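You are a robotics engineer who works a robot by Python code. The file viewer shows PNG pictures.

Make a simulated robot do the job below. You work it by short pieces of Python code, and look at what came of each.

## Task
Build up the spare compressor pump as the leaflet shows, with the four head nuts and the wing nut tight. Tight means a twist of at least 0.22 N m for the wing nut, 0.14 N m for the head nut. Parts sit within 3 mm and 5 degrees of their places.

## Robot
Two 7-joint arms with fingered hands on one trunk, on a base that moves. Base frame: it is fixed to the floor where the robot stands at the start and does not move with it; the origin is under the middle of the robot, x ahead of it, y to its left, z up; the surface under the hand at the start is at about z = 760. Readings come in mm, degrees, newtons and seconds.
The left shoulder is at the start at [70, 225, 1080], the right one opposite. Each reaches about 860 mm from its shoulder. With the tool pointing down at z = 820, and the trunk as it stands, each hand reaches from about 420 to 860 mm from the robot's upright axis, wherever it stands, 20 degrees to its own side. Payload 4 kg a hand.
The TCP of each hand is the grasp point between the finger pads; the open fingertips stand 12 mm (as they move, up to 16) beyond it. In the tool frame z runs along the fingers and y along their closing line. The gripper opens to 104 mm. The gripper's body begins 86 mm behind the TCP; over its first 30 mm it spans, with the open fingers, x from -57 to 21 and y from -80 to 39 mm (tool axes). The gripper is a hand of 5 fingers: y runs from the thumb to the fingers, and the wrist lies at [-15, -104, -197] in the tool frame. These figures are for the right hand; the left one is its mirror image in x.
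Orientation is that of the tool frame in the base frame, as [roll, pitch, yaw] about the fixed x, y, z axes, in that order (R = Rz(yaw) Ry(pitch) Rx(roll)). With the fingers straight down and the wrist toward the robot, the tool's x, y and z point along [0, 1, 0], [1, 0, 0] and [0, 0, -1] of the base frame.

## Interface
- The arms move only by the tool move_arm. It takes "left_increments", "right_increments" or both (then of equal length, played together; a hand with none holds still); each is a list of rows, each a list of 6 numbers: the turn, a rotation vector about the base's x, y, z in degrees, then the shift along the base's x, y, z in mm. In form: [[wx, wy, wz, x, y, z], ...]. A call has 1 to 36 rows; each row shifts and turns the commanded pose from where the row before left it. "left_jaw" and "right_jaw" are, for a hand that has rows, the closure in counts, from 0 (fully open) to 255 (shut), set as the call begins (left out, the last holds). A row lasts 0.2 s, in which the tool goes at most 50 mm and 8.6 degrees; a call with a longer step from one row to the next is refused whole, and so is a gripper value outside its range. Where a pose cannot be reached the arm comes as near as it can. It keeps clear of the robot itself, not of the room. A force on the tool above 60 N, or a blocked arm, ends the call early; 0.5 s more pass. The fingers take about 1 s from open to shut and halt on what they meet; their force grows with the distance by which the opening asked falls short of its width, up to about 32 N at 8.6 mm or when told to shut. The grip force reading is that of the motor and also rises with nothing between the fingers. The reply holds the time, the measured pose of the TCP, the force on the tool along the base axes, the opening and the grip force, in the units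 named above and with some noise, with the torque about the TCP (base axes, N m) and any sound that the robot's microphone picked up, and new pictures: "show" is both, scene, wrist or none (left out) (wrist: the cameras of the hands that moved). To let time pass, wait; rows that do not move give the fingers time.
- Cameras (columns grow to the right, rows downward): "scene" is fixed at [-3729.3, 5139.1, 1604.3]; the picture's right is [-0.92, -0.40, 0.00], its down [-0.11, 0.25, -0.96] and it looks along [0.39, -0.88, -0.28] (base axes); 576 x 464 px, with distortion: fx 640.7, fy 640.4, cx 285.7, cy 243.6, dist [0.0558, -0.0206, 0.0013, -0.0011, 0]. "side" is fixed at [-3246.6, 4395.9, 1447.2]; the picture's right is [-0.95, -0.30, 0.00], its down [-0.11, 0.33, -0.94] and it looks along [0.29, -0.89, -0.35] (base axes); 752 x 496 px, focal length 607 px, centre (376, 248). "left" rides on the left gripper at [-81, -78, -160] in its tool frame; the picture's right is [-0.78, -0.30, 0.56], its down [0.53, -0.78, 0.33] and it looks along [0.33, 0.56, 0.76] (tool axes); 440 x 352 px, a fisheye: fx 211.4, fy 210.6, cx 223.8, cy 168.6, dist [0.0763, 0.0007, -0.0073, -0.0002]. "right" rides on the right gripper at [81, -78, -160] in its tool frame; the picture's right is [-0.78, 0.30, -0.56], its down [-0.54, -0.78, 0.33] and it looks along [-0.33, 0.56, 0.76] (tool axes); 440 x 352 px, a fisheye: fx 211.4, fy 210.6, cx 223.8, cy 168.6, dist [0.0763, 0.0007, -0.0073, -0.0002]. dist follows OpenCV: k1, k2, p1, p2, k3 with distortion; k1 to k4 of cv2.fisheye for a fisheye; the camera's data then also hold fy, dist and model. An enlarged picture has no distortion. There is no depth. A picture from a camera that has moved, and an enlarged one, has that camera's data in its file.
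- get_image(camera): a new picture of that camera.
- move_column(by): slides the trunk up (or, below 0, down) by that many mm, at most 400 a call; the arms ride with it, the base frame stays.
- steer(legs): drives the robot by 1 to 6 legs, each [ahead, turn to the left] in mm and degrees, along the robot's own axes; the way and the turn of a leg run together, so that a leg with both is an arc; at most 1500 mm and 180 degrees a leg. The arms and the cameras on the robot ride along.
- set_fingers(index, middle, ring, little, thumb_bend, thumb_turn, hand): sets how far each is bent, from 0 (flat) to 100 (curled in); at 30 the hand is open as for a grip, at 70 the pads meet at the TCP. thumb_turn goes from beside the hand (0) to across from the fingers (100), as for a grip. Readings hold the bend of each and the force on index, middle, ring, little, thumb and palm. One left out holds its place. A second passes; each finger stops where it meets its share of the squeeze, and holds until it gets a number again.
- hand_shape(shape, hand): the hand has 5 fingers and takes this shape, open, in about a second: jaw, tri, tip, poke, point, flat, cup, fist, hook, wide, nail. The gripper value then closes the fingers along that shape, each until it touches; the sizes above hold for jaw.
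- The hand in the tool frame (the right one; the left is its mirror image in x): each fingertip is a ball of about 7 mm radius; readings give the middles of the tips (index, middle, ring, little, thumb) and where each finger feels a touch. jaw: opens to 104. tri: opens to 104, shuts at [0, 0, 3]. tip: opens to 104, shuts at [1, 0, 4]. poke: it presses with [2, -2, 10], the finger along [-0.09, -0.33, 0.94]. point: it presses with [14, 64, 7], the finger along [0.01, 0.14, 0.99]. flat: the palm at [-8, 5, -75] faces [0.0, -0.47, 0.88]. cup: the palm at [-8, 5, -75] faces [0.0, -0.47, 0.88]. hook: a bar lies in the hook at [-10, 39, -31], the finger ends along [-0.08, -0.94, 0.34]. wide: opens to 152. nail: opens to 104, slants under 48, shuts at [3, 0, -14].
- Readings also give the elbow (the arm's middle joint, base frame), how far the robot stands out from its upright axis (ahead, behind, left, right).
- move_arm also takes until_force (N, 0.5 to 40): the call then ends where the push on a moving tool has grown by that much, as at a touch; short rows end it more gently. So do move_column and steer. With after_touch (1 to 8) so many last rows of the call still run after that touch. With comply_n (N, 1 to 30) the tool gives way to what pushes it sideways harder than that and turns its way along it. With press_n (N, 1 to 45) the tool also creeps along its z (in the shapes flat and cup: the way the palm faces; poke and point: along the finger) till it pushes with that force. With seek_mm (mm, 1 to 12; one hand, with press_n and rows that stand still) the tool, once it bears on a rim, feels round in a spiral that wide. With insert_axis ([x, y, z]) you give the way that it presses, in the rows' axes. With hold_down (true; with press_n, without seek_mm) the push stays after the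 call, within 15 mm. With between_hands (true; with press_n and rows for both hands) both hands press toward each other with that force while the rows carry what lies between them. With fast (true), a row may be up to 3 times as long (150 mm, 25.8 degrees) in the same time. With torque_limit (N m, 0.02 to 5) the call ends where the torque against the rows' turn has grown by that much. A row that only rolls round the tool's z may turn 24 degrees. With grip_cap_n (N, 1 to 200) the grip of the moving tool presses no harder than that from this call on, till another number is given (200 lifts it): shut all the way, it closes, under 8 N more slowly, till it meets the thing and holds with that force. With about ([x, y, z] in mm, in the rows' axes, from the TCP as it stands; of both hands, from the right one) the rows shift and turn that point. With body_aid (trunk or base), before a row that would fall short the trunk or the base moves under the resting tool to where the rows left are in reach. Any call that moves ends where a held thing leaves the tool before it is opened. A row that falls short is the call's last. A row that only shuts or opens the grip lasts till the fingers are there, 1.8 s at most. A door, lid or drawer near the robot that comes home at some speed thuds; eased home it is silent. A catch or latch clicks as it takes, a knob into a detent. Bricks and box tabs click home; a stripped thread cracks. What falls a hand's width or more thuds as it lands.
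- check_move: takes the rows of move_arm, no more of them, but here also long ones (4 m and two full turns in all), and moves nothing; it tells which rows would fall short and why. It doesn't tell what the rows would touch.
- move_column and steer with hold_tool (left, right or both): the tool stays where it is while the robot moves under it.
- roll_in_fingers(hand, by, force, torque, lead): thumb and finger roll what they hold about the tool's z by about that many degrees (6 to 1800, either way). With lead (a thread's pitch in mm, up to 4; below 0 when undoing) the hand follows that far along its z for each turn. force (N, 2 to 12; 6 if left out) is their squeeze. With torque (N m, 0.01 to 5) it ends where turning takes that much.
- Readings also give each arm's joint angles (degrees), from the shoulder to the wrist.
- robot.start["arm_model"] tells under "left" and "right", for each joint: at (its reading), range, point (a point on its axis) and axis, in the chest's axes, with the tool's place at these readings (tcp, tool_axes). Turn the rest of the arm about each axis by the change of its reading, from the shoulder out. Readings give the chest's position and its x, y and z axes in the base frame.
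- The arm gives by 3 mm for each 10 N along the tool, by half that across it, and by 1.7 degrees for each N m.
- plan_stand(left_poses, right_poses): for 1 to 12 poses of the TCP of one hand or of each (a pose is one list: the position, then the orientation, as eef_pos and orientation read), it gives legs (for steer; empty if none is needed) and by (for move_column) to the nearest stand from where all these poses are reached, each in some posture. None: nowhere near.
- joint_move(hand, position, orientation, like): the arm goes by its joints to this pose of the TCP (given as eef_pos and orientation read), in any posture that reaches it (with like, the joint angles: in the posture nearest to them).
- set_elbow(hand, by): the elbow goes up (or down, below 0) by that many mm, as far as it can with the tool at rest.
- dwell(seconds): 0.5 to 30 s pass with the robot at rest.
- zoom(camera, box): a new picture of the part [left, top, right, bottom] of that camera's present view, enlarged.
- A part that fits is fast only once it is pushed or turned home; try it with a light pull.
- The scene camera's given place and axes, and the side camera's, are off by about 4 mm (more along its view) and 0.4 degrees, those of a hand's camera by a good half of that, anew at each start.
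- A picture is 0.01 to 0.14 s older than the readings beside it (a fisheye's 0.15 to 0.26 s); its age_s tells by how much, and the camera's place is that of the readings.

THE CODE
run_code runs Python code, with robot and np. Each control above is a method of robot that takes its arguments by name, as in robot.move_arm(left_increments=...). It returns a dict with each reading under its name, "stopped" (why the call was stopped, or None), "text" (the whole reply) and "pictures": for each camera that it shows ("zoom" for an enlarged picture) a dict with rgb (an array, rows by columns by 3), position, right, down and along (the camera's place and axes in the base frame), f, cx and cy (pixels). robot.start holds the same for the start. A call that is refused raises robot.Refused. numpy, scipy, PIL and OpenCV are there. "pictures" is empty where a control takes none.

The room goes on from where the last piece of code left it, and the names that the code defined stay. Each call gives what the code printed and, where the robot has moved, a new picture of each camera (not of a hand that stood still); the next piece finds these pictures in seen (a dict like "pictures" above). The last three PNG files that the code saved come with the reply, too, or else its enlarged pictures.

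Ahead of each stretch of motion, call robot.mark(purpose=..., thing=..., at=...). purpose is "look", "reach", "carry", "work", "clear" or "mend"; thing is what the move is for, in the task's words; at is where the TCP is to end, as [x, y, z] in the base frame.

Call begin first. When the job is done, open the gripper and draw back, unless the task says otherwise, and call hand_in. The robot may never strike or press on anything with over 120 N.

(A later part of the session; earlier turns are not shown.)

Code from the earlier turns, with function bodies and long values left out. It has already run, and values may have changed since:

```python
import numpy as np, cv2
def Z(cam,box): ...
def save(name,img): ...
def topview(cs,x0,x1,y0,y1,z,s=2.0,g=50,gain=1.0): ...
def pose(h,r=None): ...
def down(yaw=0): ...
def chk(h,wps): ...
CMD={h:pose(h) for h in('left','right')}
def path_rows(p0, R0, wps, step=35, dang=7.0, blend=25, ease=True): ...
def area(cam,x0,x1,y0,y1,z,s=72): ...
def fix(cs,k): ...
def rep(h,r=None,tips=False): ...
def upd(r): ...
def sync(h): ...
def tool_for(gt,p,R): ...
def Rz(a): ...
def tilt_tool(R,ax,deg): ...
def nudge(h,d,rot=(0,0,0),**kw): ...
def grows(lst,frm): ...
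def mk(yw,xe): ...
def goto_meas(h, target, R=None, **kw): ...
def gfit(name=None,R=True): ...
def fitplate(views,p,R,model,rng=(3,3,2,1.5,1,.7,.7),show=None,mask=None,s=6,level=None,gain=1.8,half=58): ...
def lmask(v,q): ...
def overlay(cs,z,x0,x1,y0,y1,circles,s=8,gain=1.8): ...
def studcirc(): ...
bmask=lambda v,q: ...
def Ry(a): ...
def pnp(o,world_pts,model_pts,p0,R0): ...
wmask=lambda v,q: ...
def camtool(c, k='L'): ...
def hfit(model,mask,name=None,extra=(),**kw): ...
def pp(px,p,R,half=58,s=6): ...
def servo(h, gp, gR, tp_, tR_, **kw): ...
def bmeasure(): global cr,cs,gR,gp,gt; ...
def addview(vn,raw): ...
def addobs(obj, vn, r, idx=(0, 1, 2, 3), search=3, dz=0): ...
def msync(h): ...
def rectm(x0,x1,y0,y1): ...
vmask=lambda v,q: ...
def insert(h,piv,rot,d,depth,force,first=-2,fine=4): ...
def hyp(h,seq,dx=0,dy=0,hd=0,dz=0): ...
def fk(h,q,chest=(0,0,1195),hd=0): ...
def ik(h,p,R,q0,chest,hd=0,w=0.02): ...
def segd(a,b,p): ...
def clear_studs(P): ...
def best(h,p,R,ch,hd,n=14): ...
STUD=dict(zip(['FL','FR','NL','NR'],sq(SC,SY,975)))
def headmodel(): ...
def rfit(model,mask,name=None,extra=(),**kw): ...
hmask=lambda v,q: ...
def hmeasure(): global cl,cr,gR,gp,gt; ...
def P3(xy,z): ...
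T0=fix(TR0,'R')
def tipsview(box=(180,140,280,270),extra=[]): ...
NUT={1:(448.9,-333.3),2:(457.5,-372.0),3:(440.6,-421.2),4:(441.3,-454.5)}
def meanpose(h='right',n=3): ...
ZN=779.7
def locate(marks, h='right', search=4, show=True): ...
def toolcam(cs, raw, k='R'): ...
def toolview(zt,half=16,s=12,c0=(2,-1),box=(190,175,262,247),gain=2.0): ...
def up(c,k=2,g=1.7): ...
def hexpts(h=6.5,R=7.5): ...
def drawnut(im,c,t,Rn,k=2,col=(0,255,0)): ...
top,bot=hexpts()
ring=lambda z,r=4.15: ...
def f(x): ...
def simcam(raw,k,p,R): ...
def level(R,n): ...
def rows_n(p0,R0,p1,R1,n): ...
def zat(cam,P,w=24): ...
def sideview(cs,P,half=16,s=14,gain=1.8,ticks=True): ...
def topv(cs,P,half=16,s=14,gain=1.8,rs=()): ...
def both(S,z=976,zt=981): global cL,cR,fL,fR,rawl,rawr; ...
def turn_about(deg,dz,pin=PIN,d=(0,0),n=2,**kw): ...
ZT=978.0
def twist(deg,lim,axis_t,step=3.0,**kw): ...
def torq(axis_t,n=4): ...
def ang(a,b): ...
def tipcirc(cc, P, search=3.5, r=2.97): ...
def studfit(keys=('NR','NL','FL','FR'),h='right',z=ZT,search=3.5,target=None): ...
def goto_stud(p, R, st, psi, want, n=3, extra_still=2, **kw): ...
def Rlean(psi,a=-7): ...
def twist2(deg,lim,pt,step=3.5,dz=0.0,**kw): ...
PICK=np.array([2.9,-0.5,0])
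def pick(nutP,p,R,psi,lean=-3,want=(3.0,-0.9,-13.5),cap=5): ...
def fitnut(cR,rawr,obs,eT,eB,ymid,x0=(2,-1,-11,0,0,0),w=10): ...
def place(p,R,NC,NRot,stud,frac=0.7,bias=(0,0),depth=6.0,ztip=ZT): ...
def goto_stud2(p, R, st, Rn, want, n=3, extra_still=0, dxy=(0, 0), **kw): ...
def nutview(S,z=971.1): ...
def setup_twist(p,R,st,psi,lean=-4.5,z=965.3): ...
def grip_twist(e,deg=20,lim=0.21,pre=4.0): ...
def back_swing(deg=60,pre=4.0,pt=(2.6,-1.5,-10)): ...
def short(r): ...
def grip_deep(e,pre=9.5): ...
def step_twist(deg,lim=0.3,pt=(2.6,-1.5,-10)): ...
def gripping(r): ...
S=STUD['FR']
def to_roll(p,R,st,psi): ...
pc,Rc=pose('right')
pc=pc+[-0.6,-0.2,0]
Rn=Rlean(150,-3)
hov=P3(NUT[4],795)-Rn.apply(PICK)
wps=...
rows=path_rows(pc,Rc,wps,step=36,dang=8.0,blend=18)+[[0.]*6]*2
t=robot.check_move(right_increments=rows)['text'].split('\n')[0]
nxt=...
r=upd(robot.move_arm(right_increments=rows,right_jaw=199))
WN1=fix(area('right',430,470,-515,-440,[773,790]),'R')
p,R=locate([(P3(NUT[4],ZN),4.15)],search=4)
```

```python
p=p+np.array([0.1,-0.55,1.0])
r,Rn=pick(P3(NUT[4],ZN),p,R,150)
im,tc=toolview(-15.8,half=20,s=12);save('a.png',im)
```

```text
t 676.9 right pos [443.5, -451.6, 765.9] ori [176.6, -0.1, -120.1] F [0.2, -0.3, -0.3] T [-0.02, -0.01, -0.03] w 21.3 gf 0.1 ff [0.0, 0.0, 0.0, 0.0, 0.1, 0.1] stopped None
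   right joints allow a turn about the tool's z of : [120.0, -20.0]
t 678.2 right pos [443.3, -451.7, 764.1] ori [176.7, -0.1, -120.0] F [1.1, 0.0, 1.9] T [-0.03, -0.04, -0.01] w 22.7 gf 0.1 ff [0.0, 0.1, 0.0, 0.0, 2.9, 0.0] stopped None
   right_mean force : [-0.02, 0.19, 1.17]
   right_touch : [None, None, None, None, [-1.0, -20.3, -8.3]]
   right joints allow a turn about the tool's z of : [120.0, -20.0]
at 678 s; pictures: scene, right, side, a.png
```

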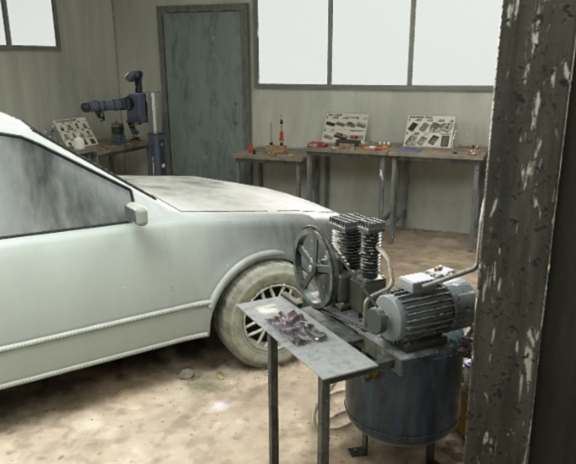

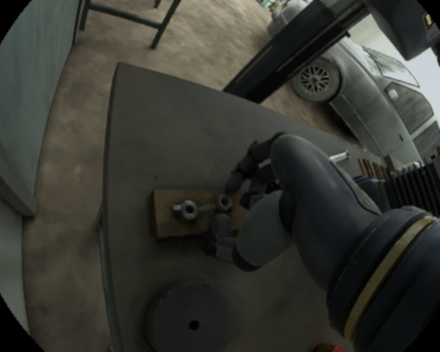

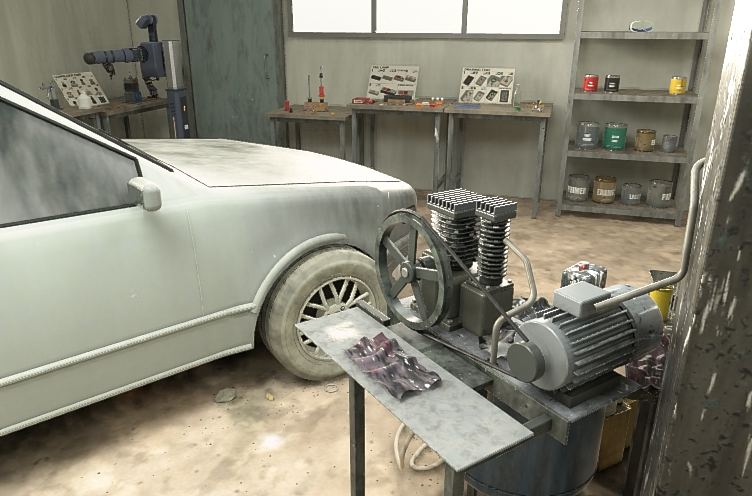

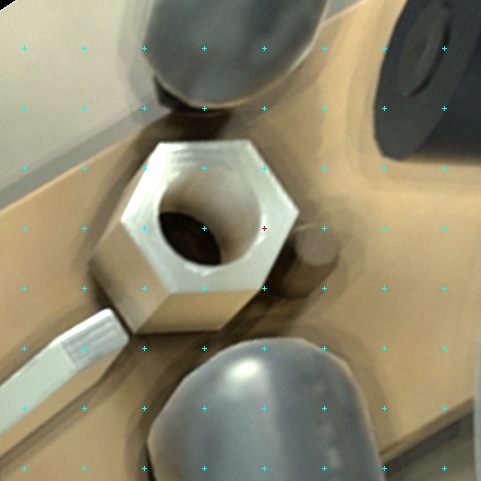

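```python
r=upd(robot.move_arm(right_increments=[[0,0,0,-2.2,-0.45,0]]+[[0.]*6]*5,right_jaw=255,grip_cap_n=4.5,press_n=3));rep('right',r,tips=True)
p0,R0=pose('right');p0=(p0+np.array([441.2,-452.1,p0[2]]))/2-[0,0,0.9];R0=Rn
Rn=Rlean(220,-3);NC=np.array([2.0,-1.0,-10.5])
tg=P3(STUD['NL'][:2],978+3.25+7.5)-Rn.apply(NC)
robot.mark(purpose='carry',thing='fourth head nut',at=[float(tg[0]),float(tg[1]),966.])
lift=[[0,0,0,0,0,4.],[0,0,0,0,0,8.],[0,0,0,0,0,8.],[0,0,0,0,0,12.]]
wps=[(np.array([415,-400,930.]),Rlean(165,-3)),(np.array([392,-265,1000.]),Rlean(195,-3)),(np.array([410,-180,1000.]),Rlean(215,-3)),(tg+[-4,1,14],Rn),(tg,Rn)]
rows=lift+path_rows(p0+[0,0,32],R0,wps,step=34,blend=22)+[[0.]*6]*2
t=robot.check_move(right_increments=rows)['text'].split('\n')[0];print(len(rows),t)
if 'every row' in t and r['right_grip_width']>6:
    r=upd(robot.move_arm(right_increments=rows));rep('right',r,tips=True);CMD['right']=(tg,Rn)
    rawr=robot.get_image(camera='right')['pictures']['right'];cR=Z('right',[204,190,240,226])
    cL,rawl=zat('left',P3(STUD['NL'],984),24)
    save('a.png',up(cR));save('b.png',up(cL))
```

```text
t 679.9 right pos [441.8, -451.3, 762.9] ori [177.0, 0.0, -120.0] F [0.9, -0.4, 4.3] T [-0.04, 0.01, 0.04] w 8.9 gf 4.3 ff [5.8, 0.0, 0.0, 0.1, 6.5, 0.0] stopped None
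  tips [[3.7, 9.7, -12.9], [-8.6, -3.0, -55.3], [-25.2, -6.0, -62.9], [-36.9, -6.1, -67.2], [2.6, -13.9, -15.8]] bend [74.0, 98.0, 100.0, 100.0, 50.0, 100.0] q [72.8, 49.0, -110.6, 48.0, 121.9, -94.4, -157.6] elb [288.9, -463.4, 1116.4]
   right_mean force : [0.5, 0.25, 2.76]
   right_touch : [[3.3, 4.9, -11.1], None, None, None, [1.5, -8.9, -11.1]]
   right joints allow a turn about the tool's z of : [120.0, -20.0]
22 every row is in reach
t 684.6 right pos [449.7, -167.1, 977.6] ori [177.3, 0.1, -50.2] F [0.1, 0.1, -0.9] T [-0.02, -0.01, -0.02] w 8.1 gf 5.0 ff [3.6, 0.0, 0.0, 0.0, 3.6, 0.1] stopped None
  tips [[3.7, 9.7, -12.9], [-7.8, -3.2, -55.5], [-25.2, -6.0, -62.9], [-36.3, -6.2, -68.4], [3.1, -12.6, -14.7]] bend [74.0, 99.0, 100.0, 100.0, 50.0, 100.0] q [103.6, 23.2, -112.8, 89.9, 118.2, -110.0, -157.2] elb [371.8, -337.6, 1256.1]
   right_mean force : [0.55, 0.12, 0.29]
   right_touch : [[3.0, 4.6, -11.2], None, None, None, [2.4, -8.7, -11.9]]
   right joints allow a turn about the tool's z of : [160.0, -20.0]
at 685 s; pictures: scene, right, side, a.png, b.png
```

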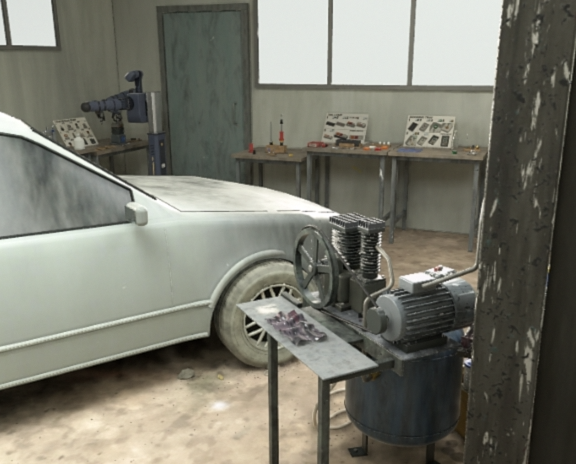

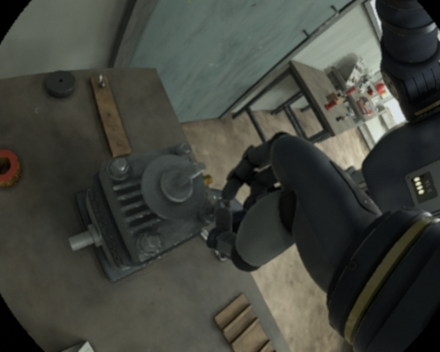

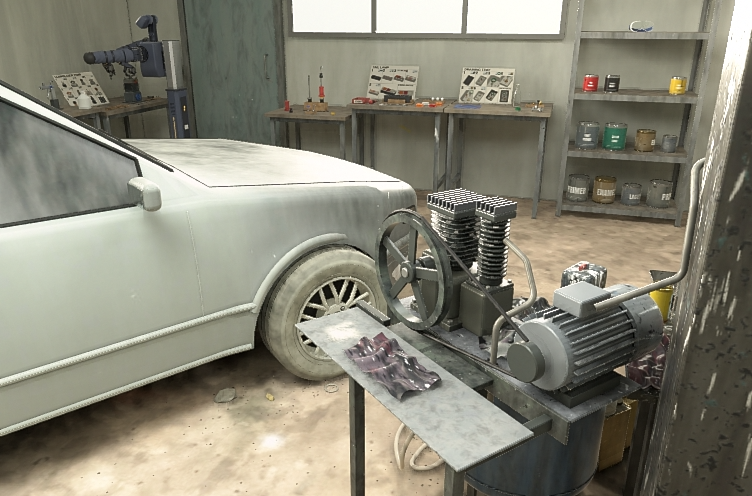

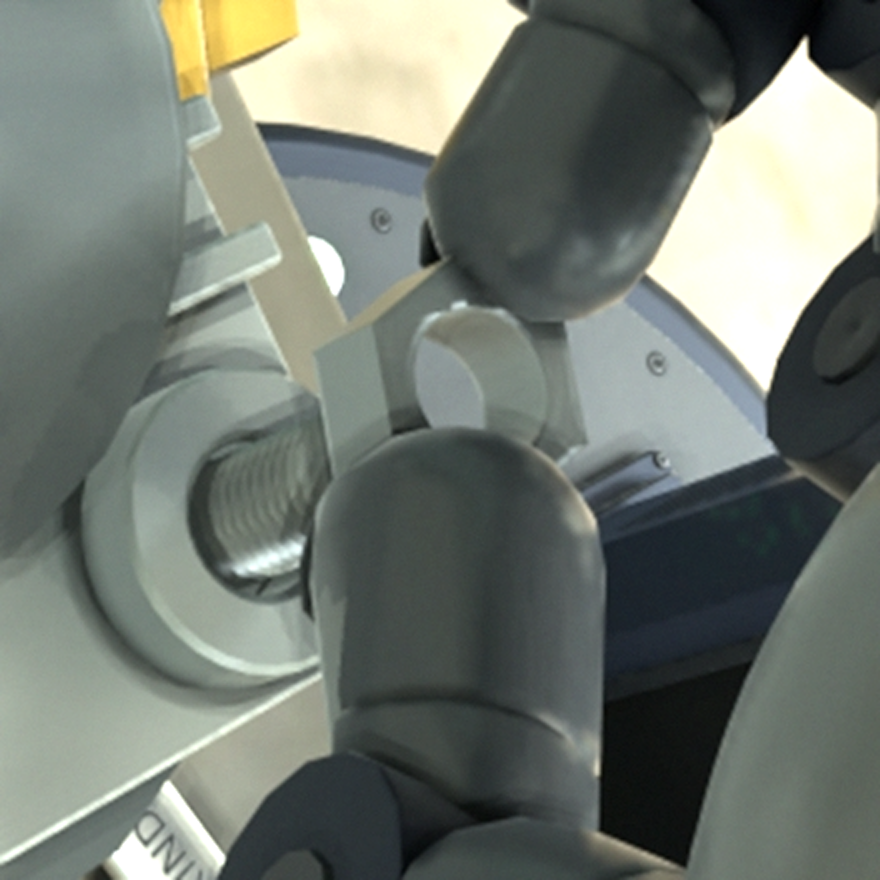

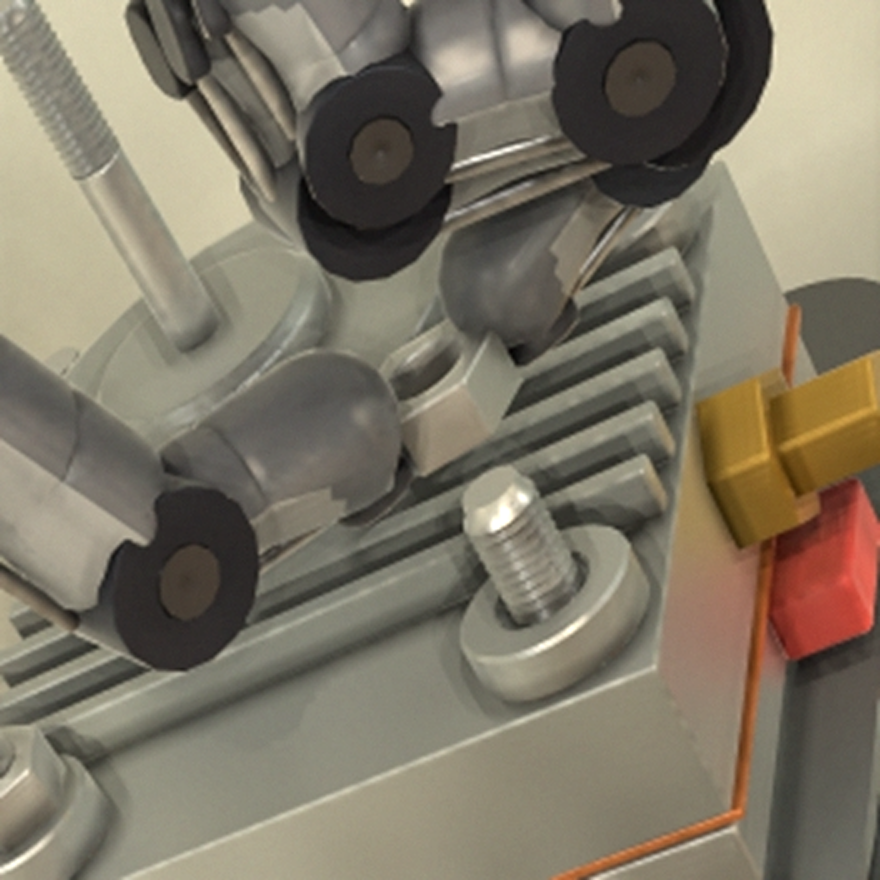

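```python
NC,NRot=fitnut(cR,rawr,[(top[0],(373,322)),(top[1],(451,256)),(top[2],(565,320)),(top[3],(586,444)),(bot[0],(314,350))],
   [(414,372),(428,328),(470,307),(520,332),(545,390),(536,438)],[(429,336),(465,365),(486,420)],-1.3)
p,R,st=studfit(('FR','FL'),target='NL')
print('nut centre',p+R.apply(NC),'bottom',p+R.apply(NC+NRot.apply([0,0,3.25])),'axis',R.apply(NRot.apply([0,0,1])).round(3),STUD['NL'])
S=STUD['NL'];a,ex=sideview(fix([cL],'L'),P3(S,983),half=14,s=22);print(ex);save('b.png',a)
```

```text
nut [  3.   -1.1 -10.8  -0.3  -3.4  -0.9] res [-5.  1.  8. -4.  2. -7.  3.  2. -2.  0.  1.  3.  4.  1.  1.  4.  4.  0.
  2.  2.] axis [-0.06  0.01  1.  ]
studfit rec [ 449.6 -167.8  978.4] corr [ 0.8  -0.96 -0.61  0.06] res 0.06 [[-1.0, 0.8], [-1.0, 1.0]]
 true TCP [ 450.4 -168.8  977.8] stud tip in tool [ 0.81 -1.6  -0.3 ]
nut centre [ 453.65595382 -170.07404056  988.51742008] bottom [ 453.40054343 -170.03291127  985.27773276] axis [-0.079  0.013 -0.997] [ 452.23816013 -168.35070979  975.        ]
[-0.9236275  -0.38329132  0.        ]
at 685 s; pictures: a.png, loc.png, b.png
```

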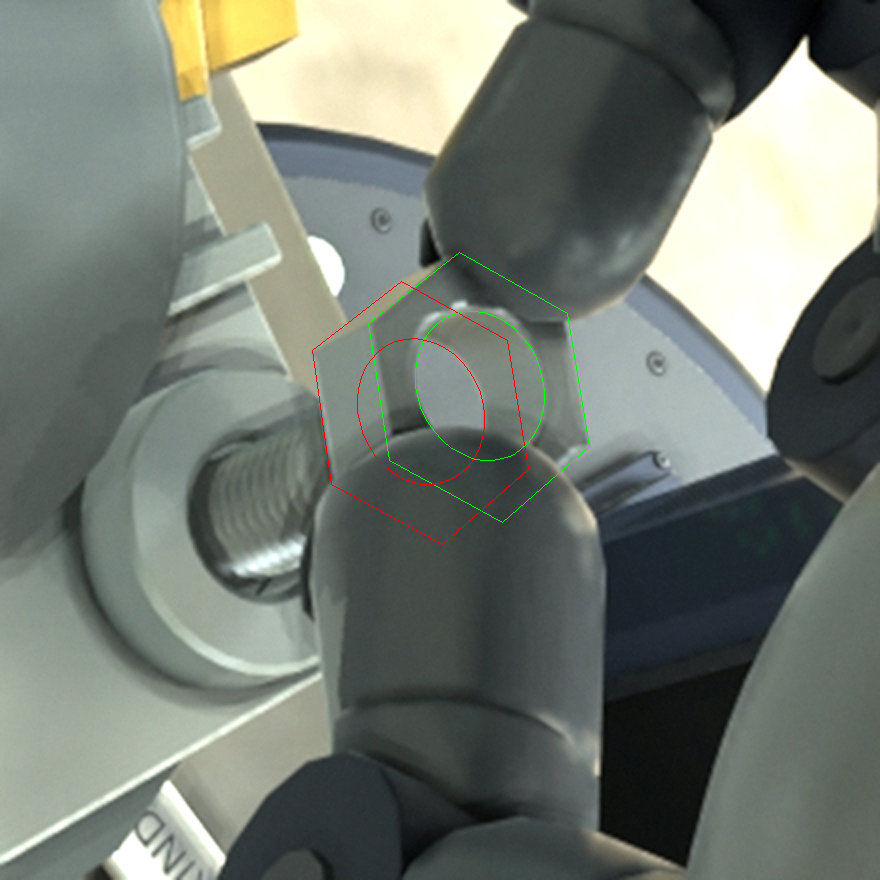

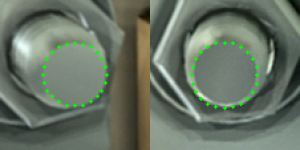

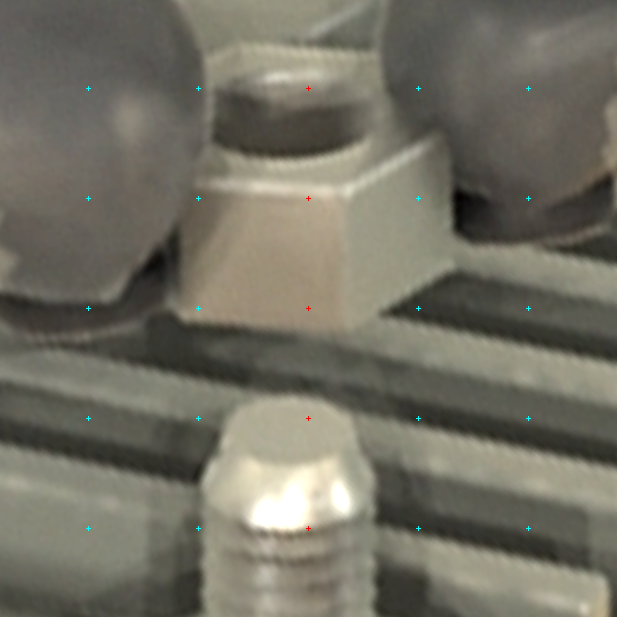

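```python
r=place(p,R,NC,NRot,STUD['NL'],bias=(0.7,0),ztip=ZT+0.6,depth=5.5)
cL,rawl=zat('left',P3(S,978),24);a,ex=sideview(fix([cL],'L'),P3(S,976),half=14,s=22);save('b.png',a)
p,R,st=studfit(('FR','FL'),target='NL')
```

```text
t 686.7 right pos [450.1, -167.1, 969.6] ori [178.9, -2.4, -49.7] F [-0.7, -0.8, 2.8] T [0.02, -0.04, -0.02] w 0.0 gf 4.3 ff [0.2, 0.0, 0.0, 0.1, 0.1, 0.0] stopped stopped in row 8 (right hand): the force on the tool changed by as much as was asked; the commanded pose now lies on the row's line, as far along as the tool got
  tips [[4.6, 3.7, -14.2], [-7.8, -3.2, -55.5], [-25.8, -4.9, -62.8], [-38.1, -6.7, -69.4], [2.4, -9.5, -16.2]] bend [76.0, 99.0, 100.0, 100.0, 50.0, 100.0] q [103.3, 23.2, -113.1, 92.0, 115.7, -107.9, -155.0] elb [372.0, -337.9, 1253.5]
   right joints allow a turn about the tool's z of : [160.0, -20.0]
   stopped in row 8 (right hand) : the force on the tool changed by as much as was asked; the commanded pose now lies on the row's line, as far along as the tool got
cmd [ 449.7 -166.2  969.3]
studfit rec [ 450.5 -166.7  969.5] corr [ 0.84 -0.22 -0.28  0.15] res 0.03 [[-0.8, 0.2], [-1.0, 0.3]]
 true TCP [ 451.3 -166.9  969.2] stud tip in tool [ 2.05  0.46 -8.74]
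at 687 s; pictures: scene, right, side, b.png, loc.png
```

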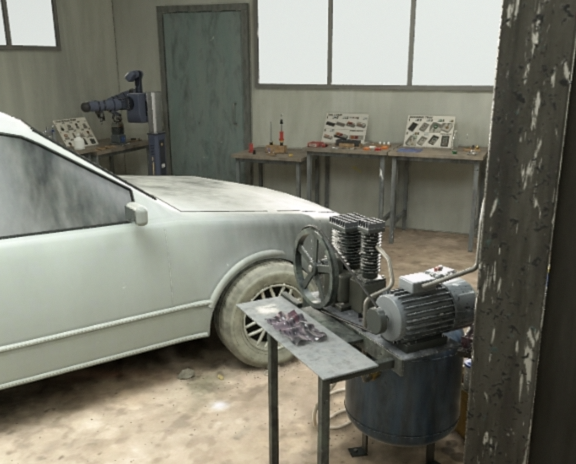

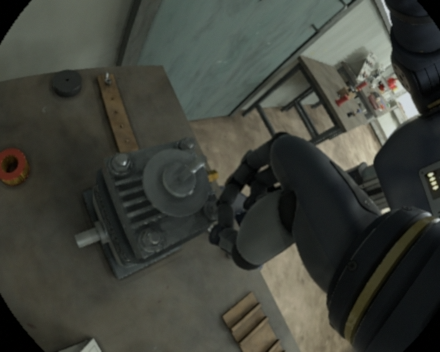

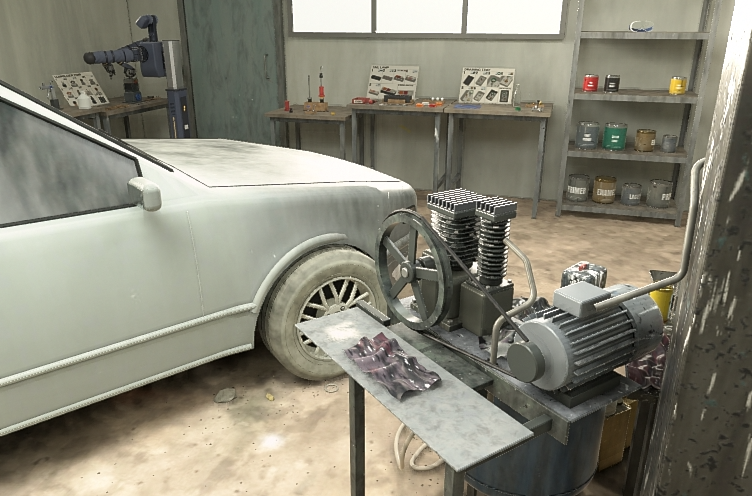

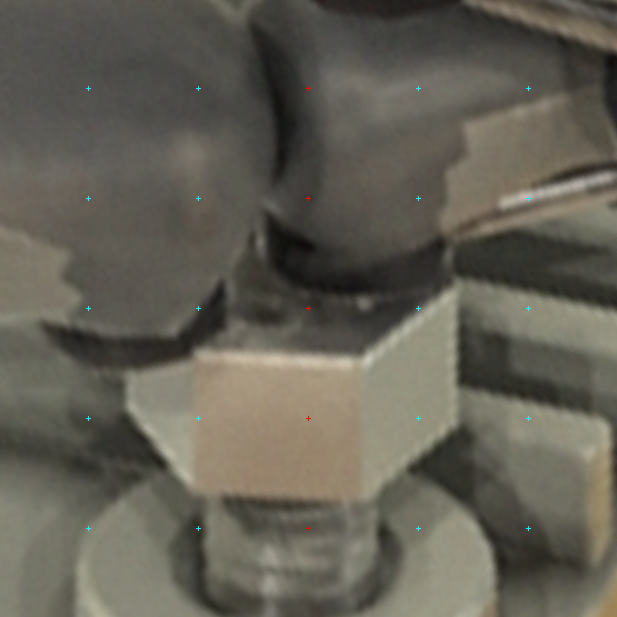

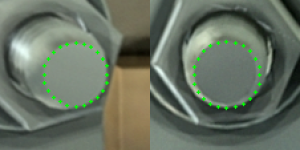

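```python
robot.mark(purpose='work',thing='fourth head nut',at=[450.,-166.,958.])
CMD['right']=(CMD['right'][0]+[0,0,-0.5],CMD['right'][1])
Rn=down(222);P=p+R.apply(st);tg=P-Rn.apply((2.5,-0.5,-13.3));pc,Rc=CMD['right'];tc=pc+(tg-p)+[0,0,0.8]
rows=[[0.]*6]*2+rows_n(pc,Rc,tc,Rn,2)+[[0.]*6]*2
r=upd(robot.move_arm(right_increments=rows,right_jaw=212,grip_cap_n=200));CMD['right']=(tc,Rn);rep('right',r)
p,R,st=studfit(('FR','FL','NL'),target='NL')
if np.linalg.norm(st-[2.5,-0.5,-13.3])<2.2:
    r=upd(robot.roll_in_fingers(hand='right',by=1100,lead=1.7));rep('right',r,tips=True);sync('right')
    p,R,st=studfit(('FR','FL','NL'),target='NL')
def leftview(S,z=972,half=14,s=22):
    c,_=zat('left',P3(S,z),24);return sideview(fix([c],'L'),P3(S,z),half=half,s=s)[0]
save('a.png',nutview(S));save('b.png',leftview(S))
```

```text
t 688.6 right pos [448.4, -166.4, 965.1] ori [-179.9, -0.2, -47.9] F [0.5, 0.3, 0.1] T [0.01, 0.01, 0.01] w 18.6 gf 0.1 ff [0.0, 0.1, 0.0, 0.0, 0.1, 0.1] stopped None
   right_mean force : [0.14, -0.04, -0.11]
   right joints allow a turn about the tool's z of : [160.0, -20.0]
studfit rec [ 448.2 -166.5  964.4] corr [ 1.51 -0.25  0.22 -0.02] res 0.11 [[-1.4, 0.3], [-1.5, 0.1], [-1.3, 0.3]]
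 true TCP [ 449.7 -166.8  964.6] stud tip in tool [  2.89  -0.87 -13.4 ]
t 746.4 right pos [448.9, -166.6, 961.6] ori [-179.9, -0.2, -47.9] F [0.1, 0.5, 1.4] T [0.02, 0.03, -0.01] w 14.7 gf 0.0 ff [0.0, 0.1, 0.0, 0.0, 0.1, 0.0] stopped None
  tips [[8.3, 14.3, -12.8], [-7.6, -2.1, -51.7], [-25.1, -6.5, -58.8], [-36.8, -6.7, -65.4], [-2.8, -14.9, -16.0]] bend [73.0, 96.0, 97.0, 98.0, 50.0, 100.0] q [102.1, 24.3, -112.5, 92.9, 114.5, -106.6, -157.4] elb [370.6, -343.5, 1251.6]
   right_mean force : [-0.16, 0.12, 1.19]
   fingers rolled : 1102.0
   strokes : 28
studfit rec [ 447.7 -165.5  960.3] corr [ 2.33 -0.78 -0.71 -0.14] res 0.1 [[-2.5, 0.4], [-2.5, 0.6], [-2.8, 1.0]]
 true TCP [ 450.  -166.3  959.6] stud tip in tool [  3.06  -0.48 -18.35]
at 746 s; pictures: scene, right, side, loc.png, a.png, b.png
```

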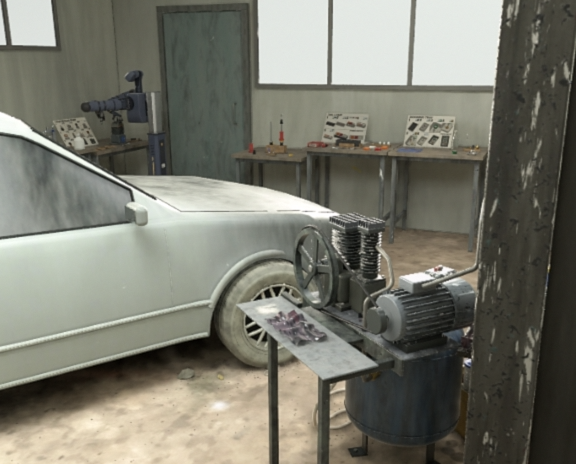

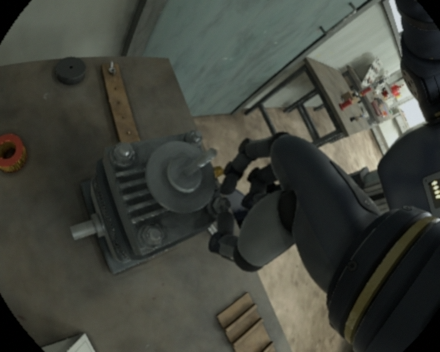

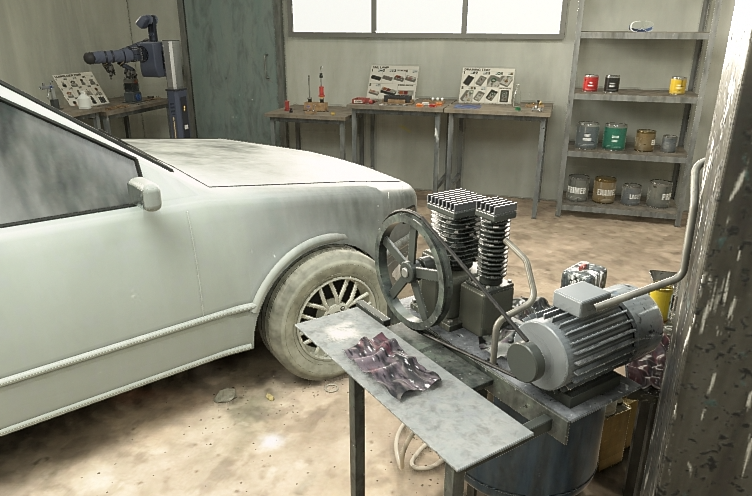

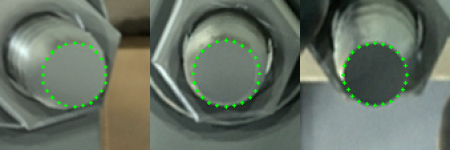

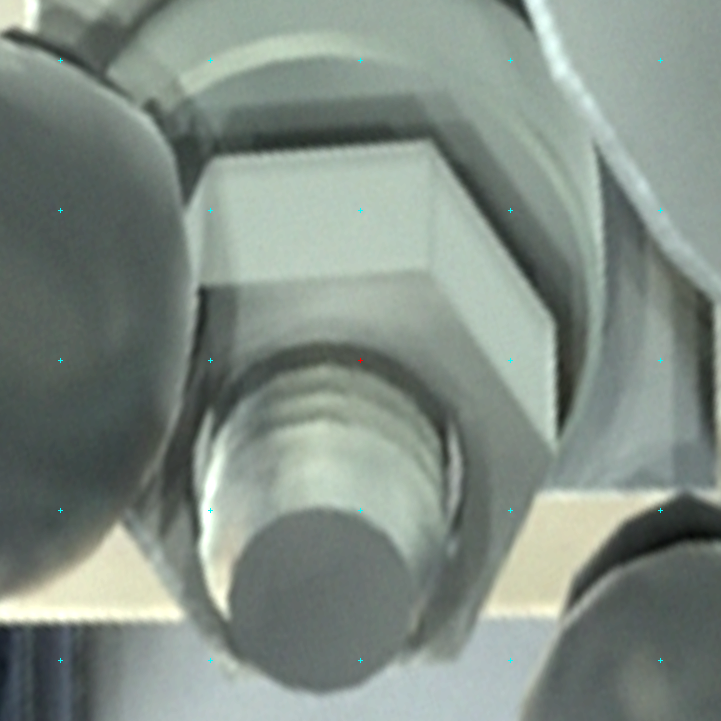

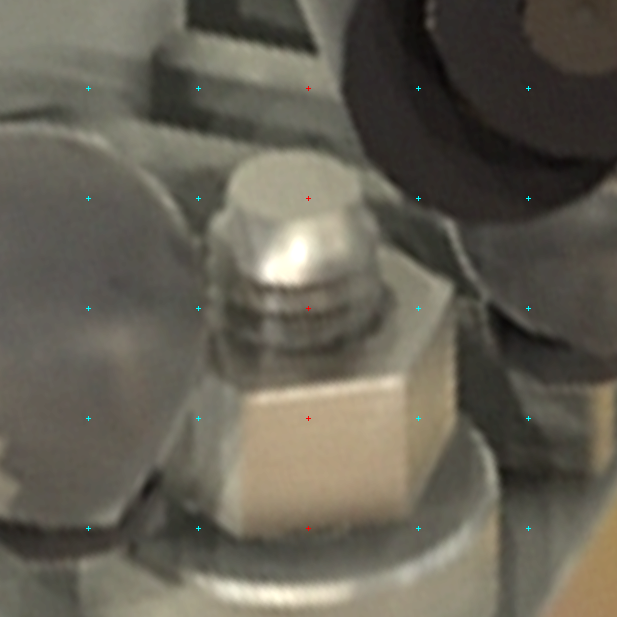

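```python
r=upd(robot.roll_in_fingers(hand='right',by=540,lead=1.2,force=8));rep('right',r,tips=True);sync('right')
p,R,st=studfit(('FR','FL','NL'),target='NL')
save('a.png',nutview(S));save('b.png',leftview(S))
```

```text
t 784.6 right pos [448.2, -167.0, 957.3] ori [-179.9, -0.2, -47.9] F [-0.1, 0.8, 0.3] T [0.01, -0.04, -0.01] w 17.3 gf 0.0 ff [0.0, 0.1, 0.1, 0.1, 0.0, 0.1] stopped None
  tips [[6.6, 15.9, -14.3], [-9.3, -3.0, -50.6], [-25.1, -6.5, -58.8], [-36.8, -6.7, -65.4], [0.1, -14.9, -15.0]] bend [73.0, 95.0, 97.0, 98.0, 50.0, 100.0] q [101.9, 24.3, -112.6, 92.9, 114.3, -106.4, -157.5] elb [367.5, -343.9, 1247.3]
   right_mean force : [0.21, 0.19, 1.04]
   fingers rolled : 540.0
   strokes : 18
studfit rec [ 448.  -167.1  957.4] corr [ 2.04  0.31  0.22 -0.02] res 0.08 [[-1.9, -0.2], [-2.0, -0.4], [-1.8, -0.2]]
 true TCP [ 450.  -166.8  957.6] stud tip in tool [  2.71  -0.68 -20.39]
at 785 s; pictures: scene, side, loc.png, a.png, b.png
```

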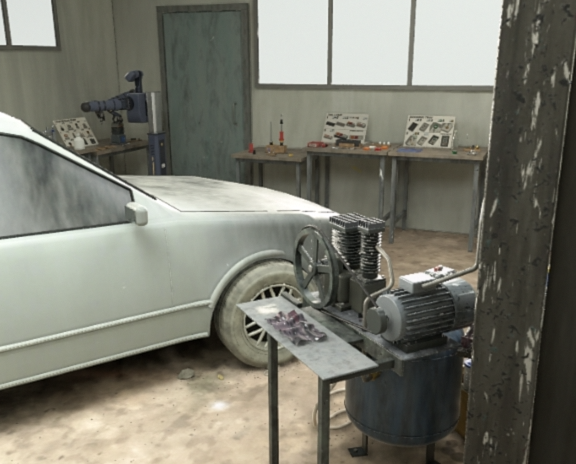

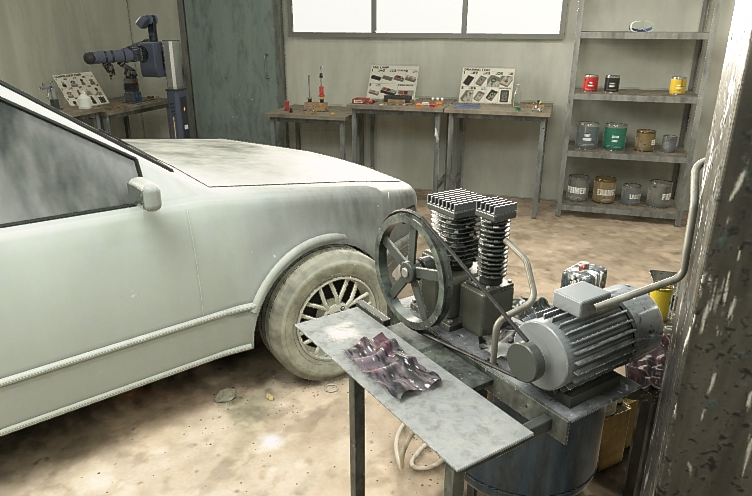

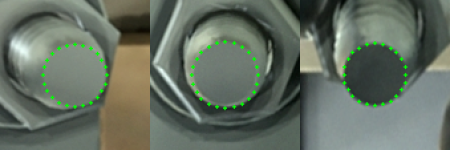

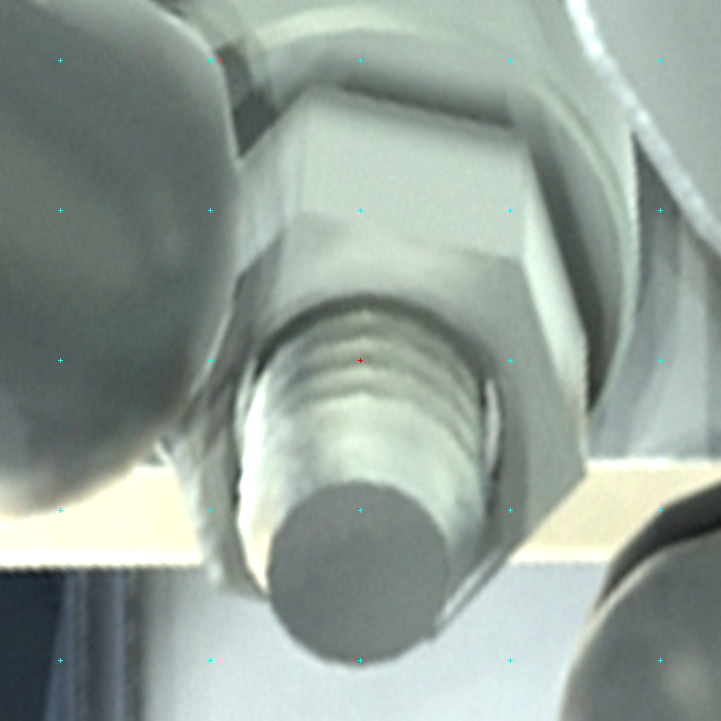

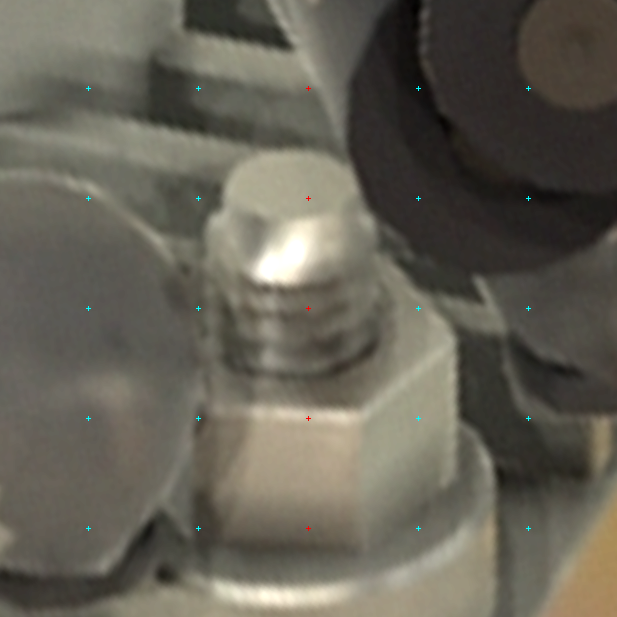

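```python
r=upd(robot.roll_in_fingers(hand='right',by=240,lead=0.3,force=12));rep('right',r,tips=True);sync('right')
p,R,st=studfit(('FR','FL','NL'),target='NL')
save('a.png',nutview(S));save('b.png',leftview(S))
```

```text
t 798.7 right pos [448.2, -157.2, 971.3] ori [-179.3, -0.2, -129.3] F [0.1, 0.0, -0.2] T [-0.01, -0.01, -0.01] w 0.0 gf 9.5 ff [0.0, 0.0, 0.1, 0.0, 0.0, 0.0] stopped the grip shut on nothing
  tips [[5.7, 1.9, -13.9], [-7.7, -2.5, -58.8], [-25.8, -5.9, -66.3], [-35.8, -5.4, -71.3], [2.4, -6.5, -16.1]] bend [77.0, 100.0, 100.0, 100.0, 99.0, 100.0] q [99.2, 41.4, -106.7, 92.9, 133.2, -82.0, -97.0] elb [325.1, -427.7, 1225.1]
   right_mean force : [-0.62, 0.04, 0.6]
   fingers rolled : 59.0
   strokes : 1
studfit rec [ 449.7 -157.3  970.8] corr [-1.02 -1.12  0.37  0.02] res 0.04 [[0.9, 1.1], [0.9, 0.9], [1.0, 0.9]]
 true TCP [ 448.7 -158.4  971.2] stud tip in tool [ 5.5  -9.11 -6.68]
at 799 s; pictures: scene, right, side, loc.png, a.png, b.png
```

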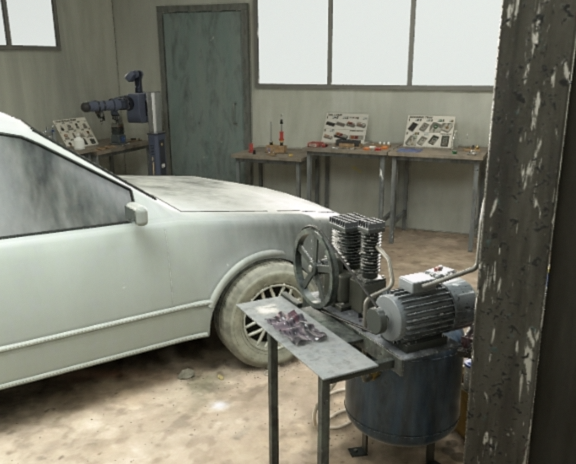

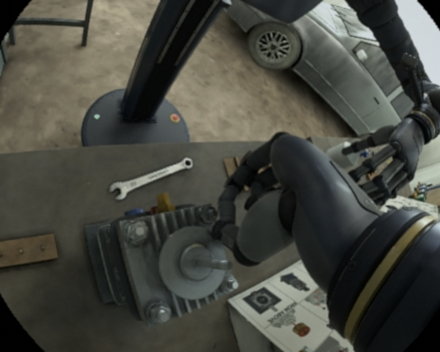

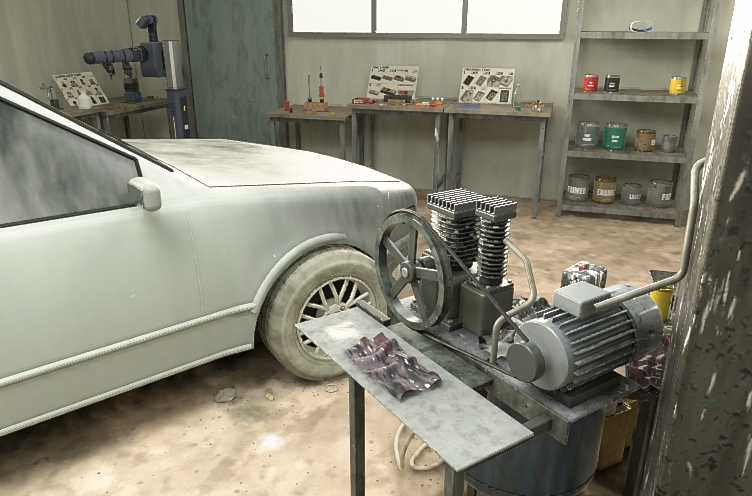

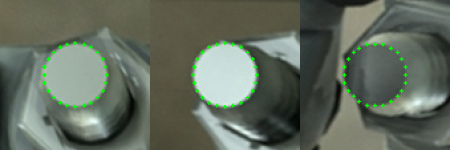

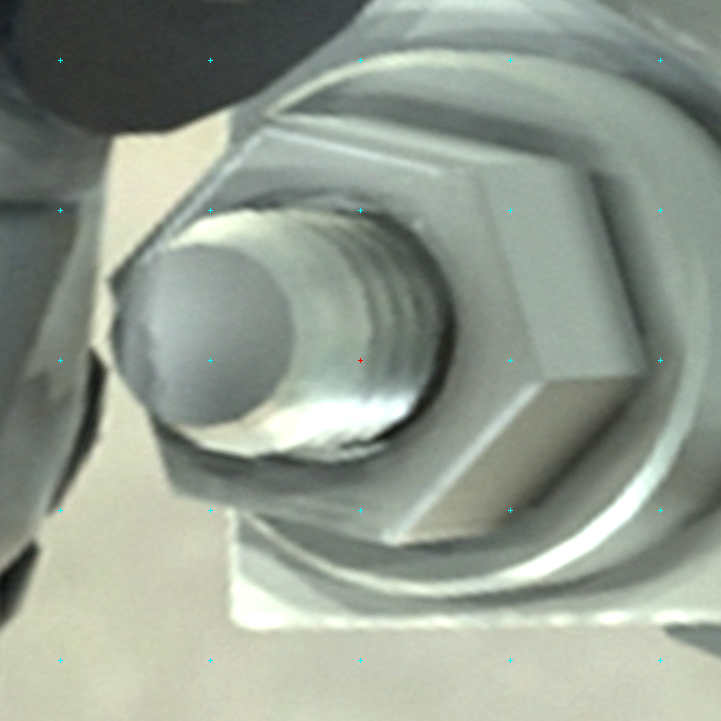

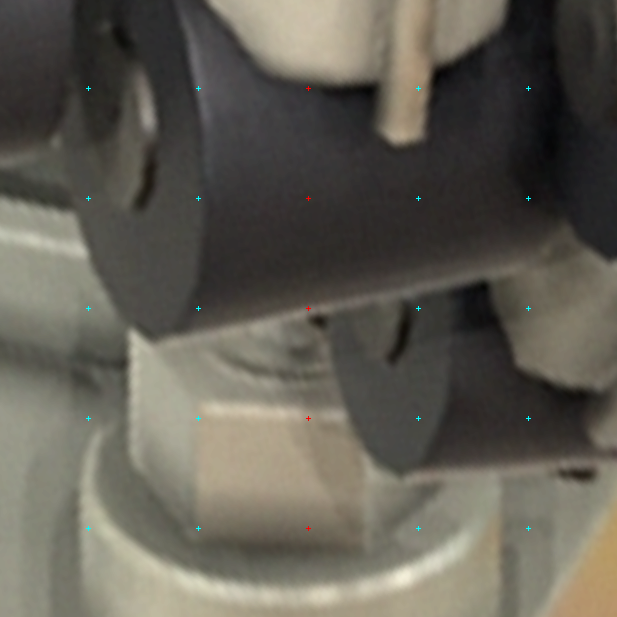

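```python
pc,Rc=pose('right');Rn=down(228);P=p+R.apply(st)
tg=P-Rn.apply((2.5,-0.5,-18.0));off=(pc+camtool(robot.get_image(camera='right')['pictures']['right'],'R')[0])/2-p
robot.mark(purpose='mend',thing='fourth head nut',at=[float(x) for x in tg])
rows=path_rows(p,Rc,[(p+[-1,2,6],Rz(8)*Rc),(np.array([tg[0]-1,tg[1]+3,979.]),down(205))],step=20,dang=8,blend=6)
print(np.round(rows[:3],1));t=robot.check_move(right_increments=rows)['text'].split('\n')[0];print(t)
r=upd(robot.move_arm(right_increments=rows,until_force=6));rep('right',r)
if not r['stopped']:
    p1=np.array([tg[0]-1,tg[1]+3,979.])
    rows=rows_n(p1,down(205),tg+[0,0,17],Rn,3)+rows_n(tg+[0,0,17],Rn,tg+[0,0,3],Rn,2)+[[0.]*6]*2
    r=upd(robot.move_arm(right_increments=rows,right_jaw=208,grip_cap_n=200));rep('right',r,tips=True);sync('right')
    p,R,st=studfit(('FR','FL','NL'),target='NL')
    save('a.png',nutview(S))
```

```text
[[ 0.  -0.   2.1 -0.3  0.5  1.6]
 [ 0.   0.   5.  -0.6  1.1  3.5]
 [ 0.   0.1  7.1 -0.  -0.5  1.1]]
every row is in reach
t 801.3 right pos [448.8, -163.1, 979.1] ori [-179.9, -0.1, -65.0] F [0.2, 0.2, 0.0] T [0.03, -0.01, -0.02] w 0.0 gf 31.9 ff [0.1, 0.0, 0.0, 0.0, 0.1, 0.1] stopped None
   right joints allow a turn about the tool's z of : [150.0, -40.0]
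t 803.0 right pos [449.4, -165.0, 963.0] ori [-179.8, -0.2, -41.9] F [0.2, -0.2, -0.3] T [0.02, -0.02, 0.0] w 17.7 gf 0.1 ff [0.0, 0.0, 0.0, 0.0, 0.0, 0.0] stopped None
  tips [[2.8, 17.5, -13.0], [-9.4, -4.5, -47.2], [-24.9, -7.9, -56.5], [-36.5, -8.2, -62.3], [1.2, -17.0, -13.9]] bend [72.0, 93.0, 95.0, 96.0, 50.0, 100.0] q [103.7, 23.5, -113.7, 94.3, 113.0, -106.6, -162.0] elb [371.9, -341.7, 1257.5]
   right_mean force : [-0.17, 0.29, -0.2]
   right joints allow a turn about the tool's z of : [170.0, -10.0]
studfit rec [ 447.9 -165.2  962.5] corr [ 3.01 -1.22  0.02 -0.03] res 0.1 [[-2.9, 1.2], [-3.1, 1.2], [-2.9, 1.3]]
 true TCP [ 450.9 -166.4  962.6] stud tip in tool [  2.33   0.48 -15.42]
at 803 s; pictures: scene, right, side, loc.png, a.png
```

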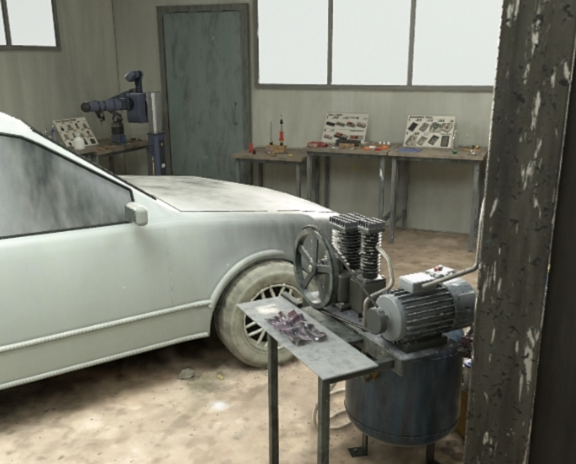

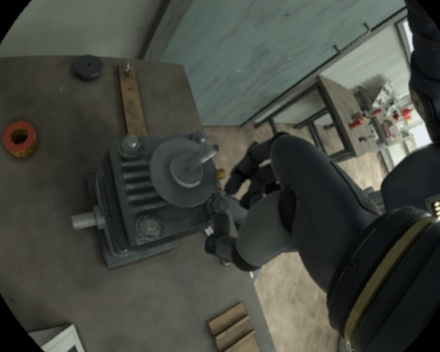

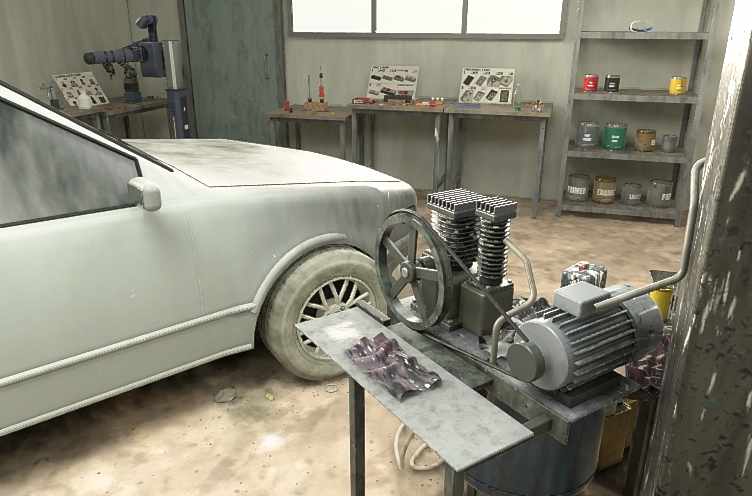

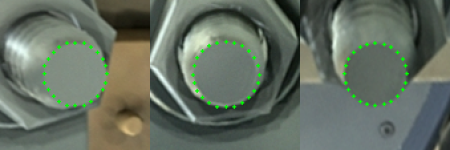

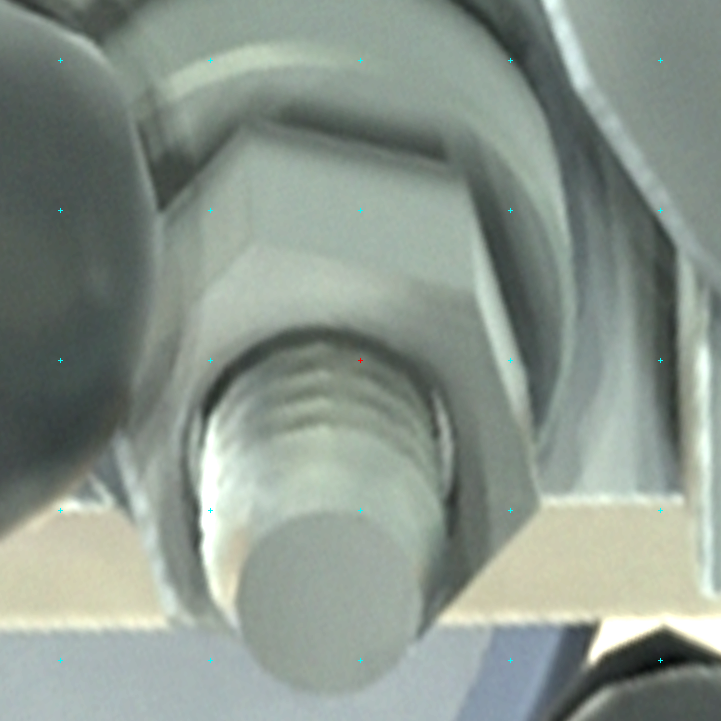

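```python
robot.mark(purpose='work',thing='fourth head nut',at=[449.,-165.7,960.])
r=upd(robot.move_arm(right_increments=[[0,0,0,-0.6,-0.7,-2.6]]))
r=upd(robot.roll_in_fingers(hand='right',by=30,lead=0.3,force=12));rep('right',r,tips=True);sync('right')
p,R,st=studfit(('FR','FL','NL'),target='NL')
save('a.png',nutview(S))
```

```text
t 812.7 right pos [449.5, -164.8, 962.4] ori [-179.8, -0.1, -41.9] F [0.5, 0.0, -0.3] T [0.01, 0.0, 0.0] w 14.2 gf 0.1 ff [0.0, 0.0, 0.0, 0.1, 0.0, 0.0] stopped None
  tips [[8.9, 14.2, -12.9], [-9.4, -2.9, -50.0], [-25.0, -6.3, -59.0], [-37.1, -6.6, -64.8], [-1.1, -14.7, -15.8]] bend [73.0, 95.0, 97.0, 99.0, 50.0, 100.0] q [103.6, 23.5, -113.6, 94.3, 112.9, -106.6, -162.0] elb [371.8, -341.2, 1251.4]
   right_mean force : [-1.66, -0.66, 1.25]
   fingers rolled : 27.0
   strokes : 3
studfit rec [ 449.5 -166.2  962. ] corr [ 1.51  0.31 -0.37 -0.15] res 0.07 [[-1.6, -0.6], [-1.6, -0.4], [-1.7, -0.2]]
 true TCP [ 451.  -165.9  961.7] stud tip in tool [  2.64   0.86 -16.32]
at 813 s; pictures: scene, right, side, loc.png, a.png
```

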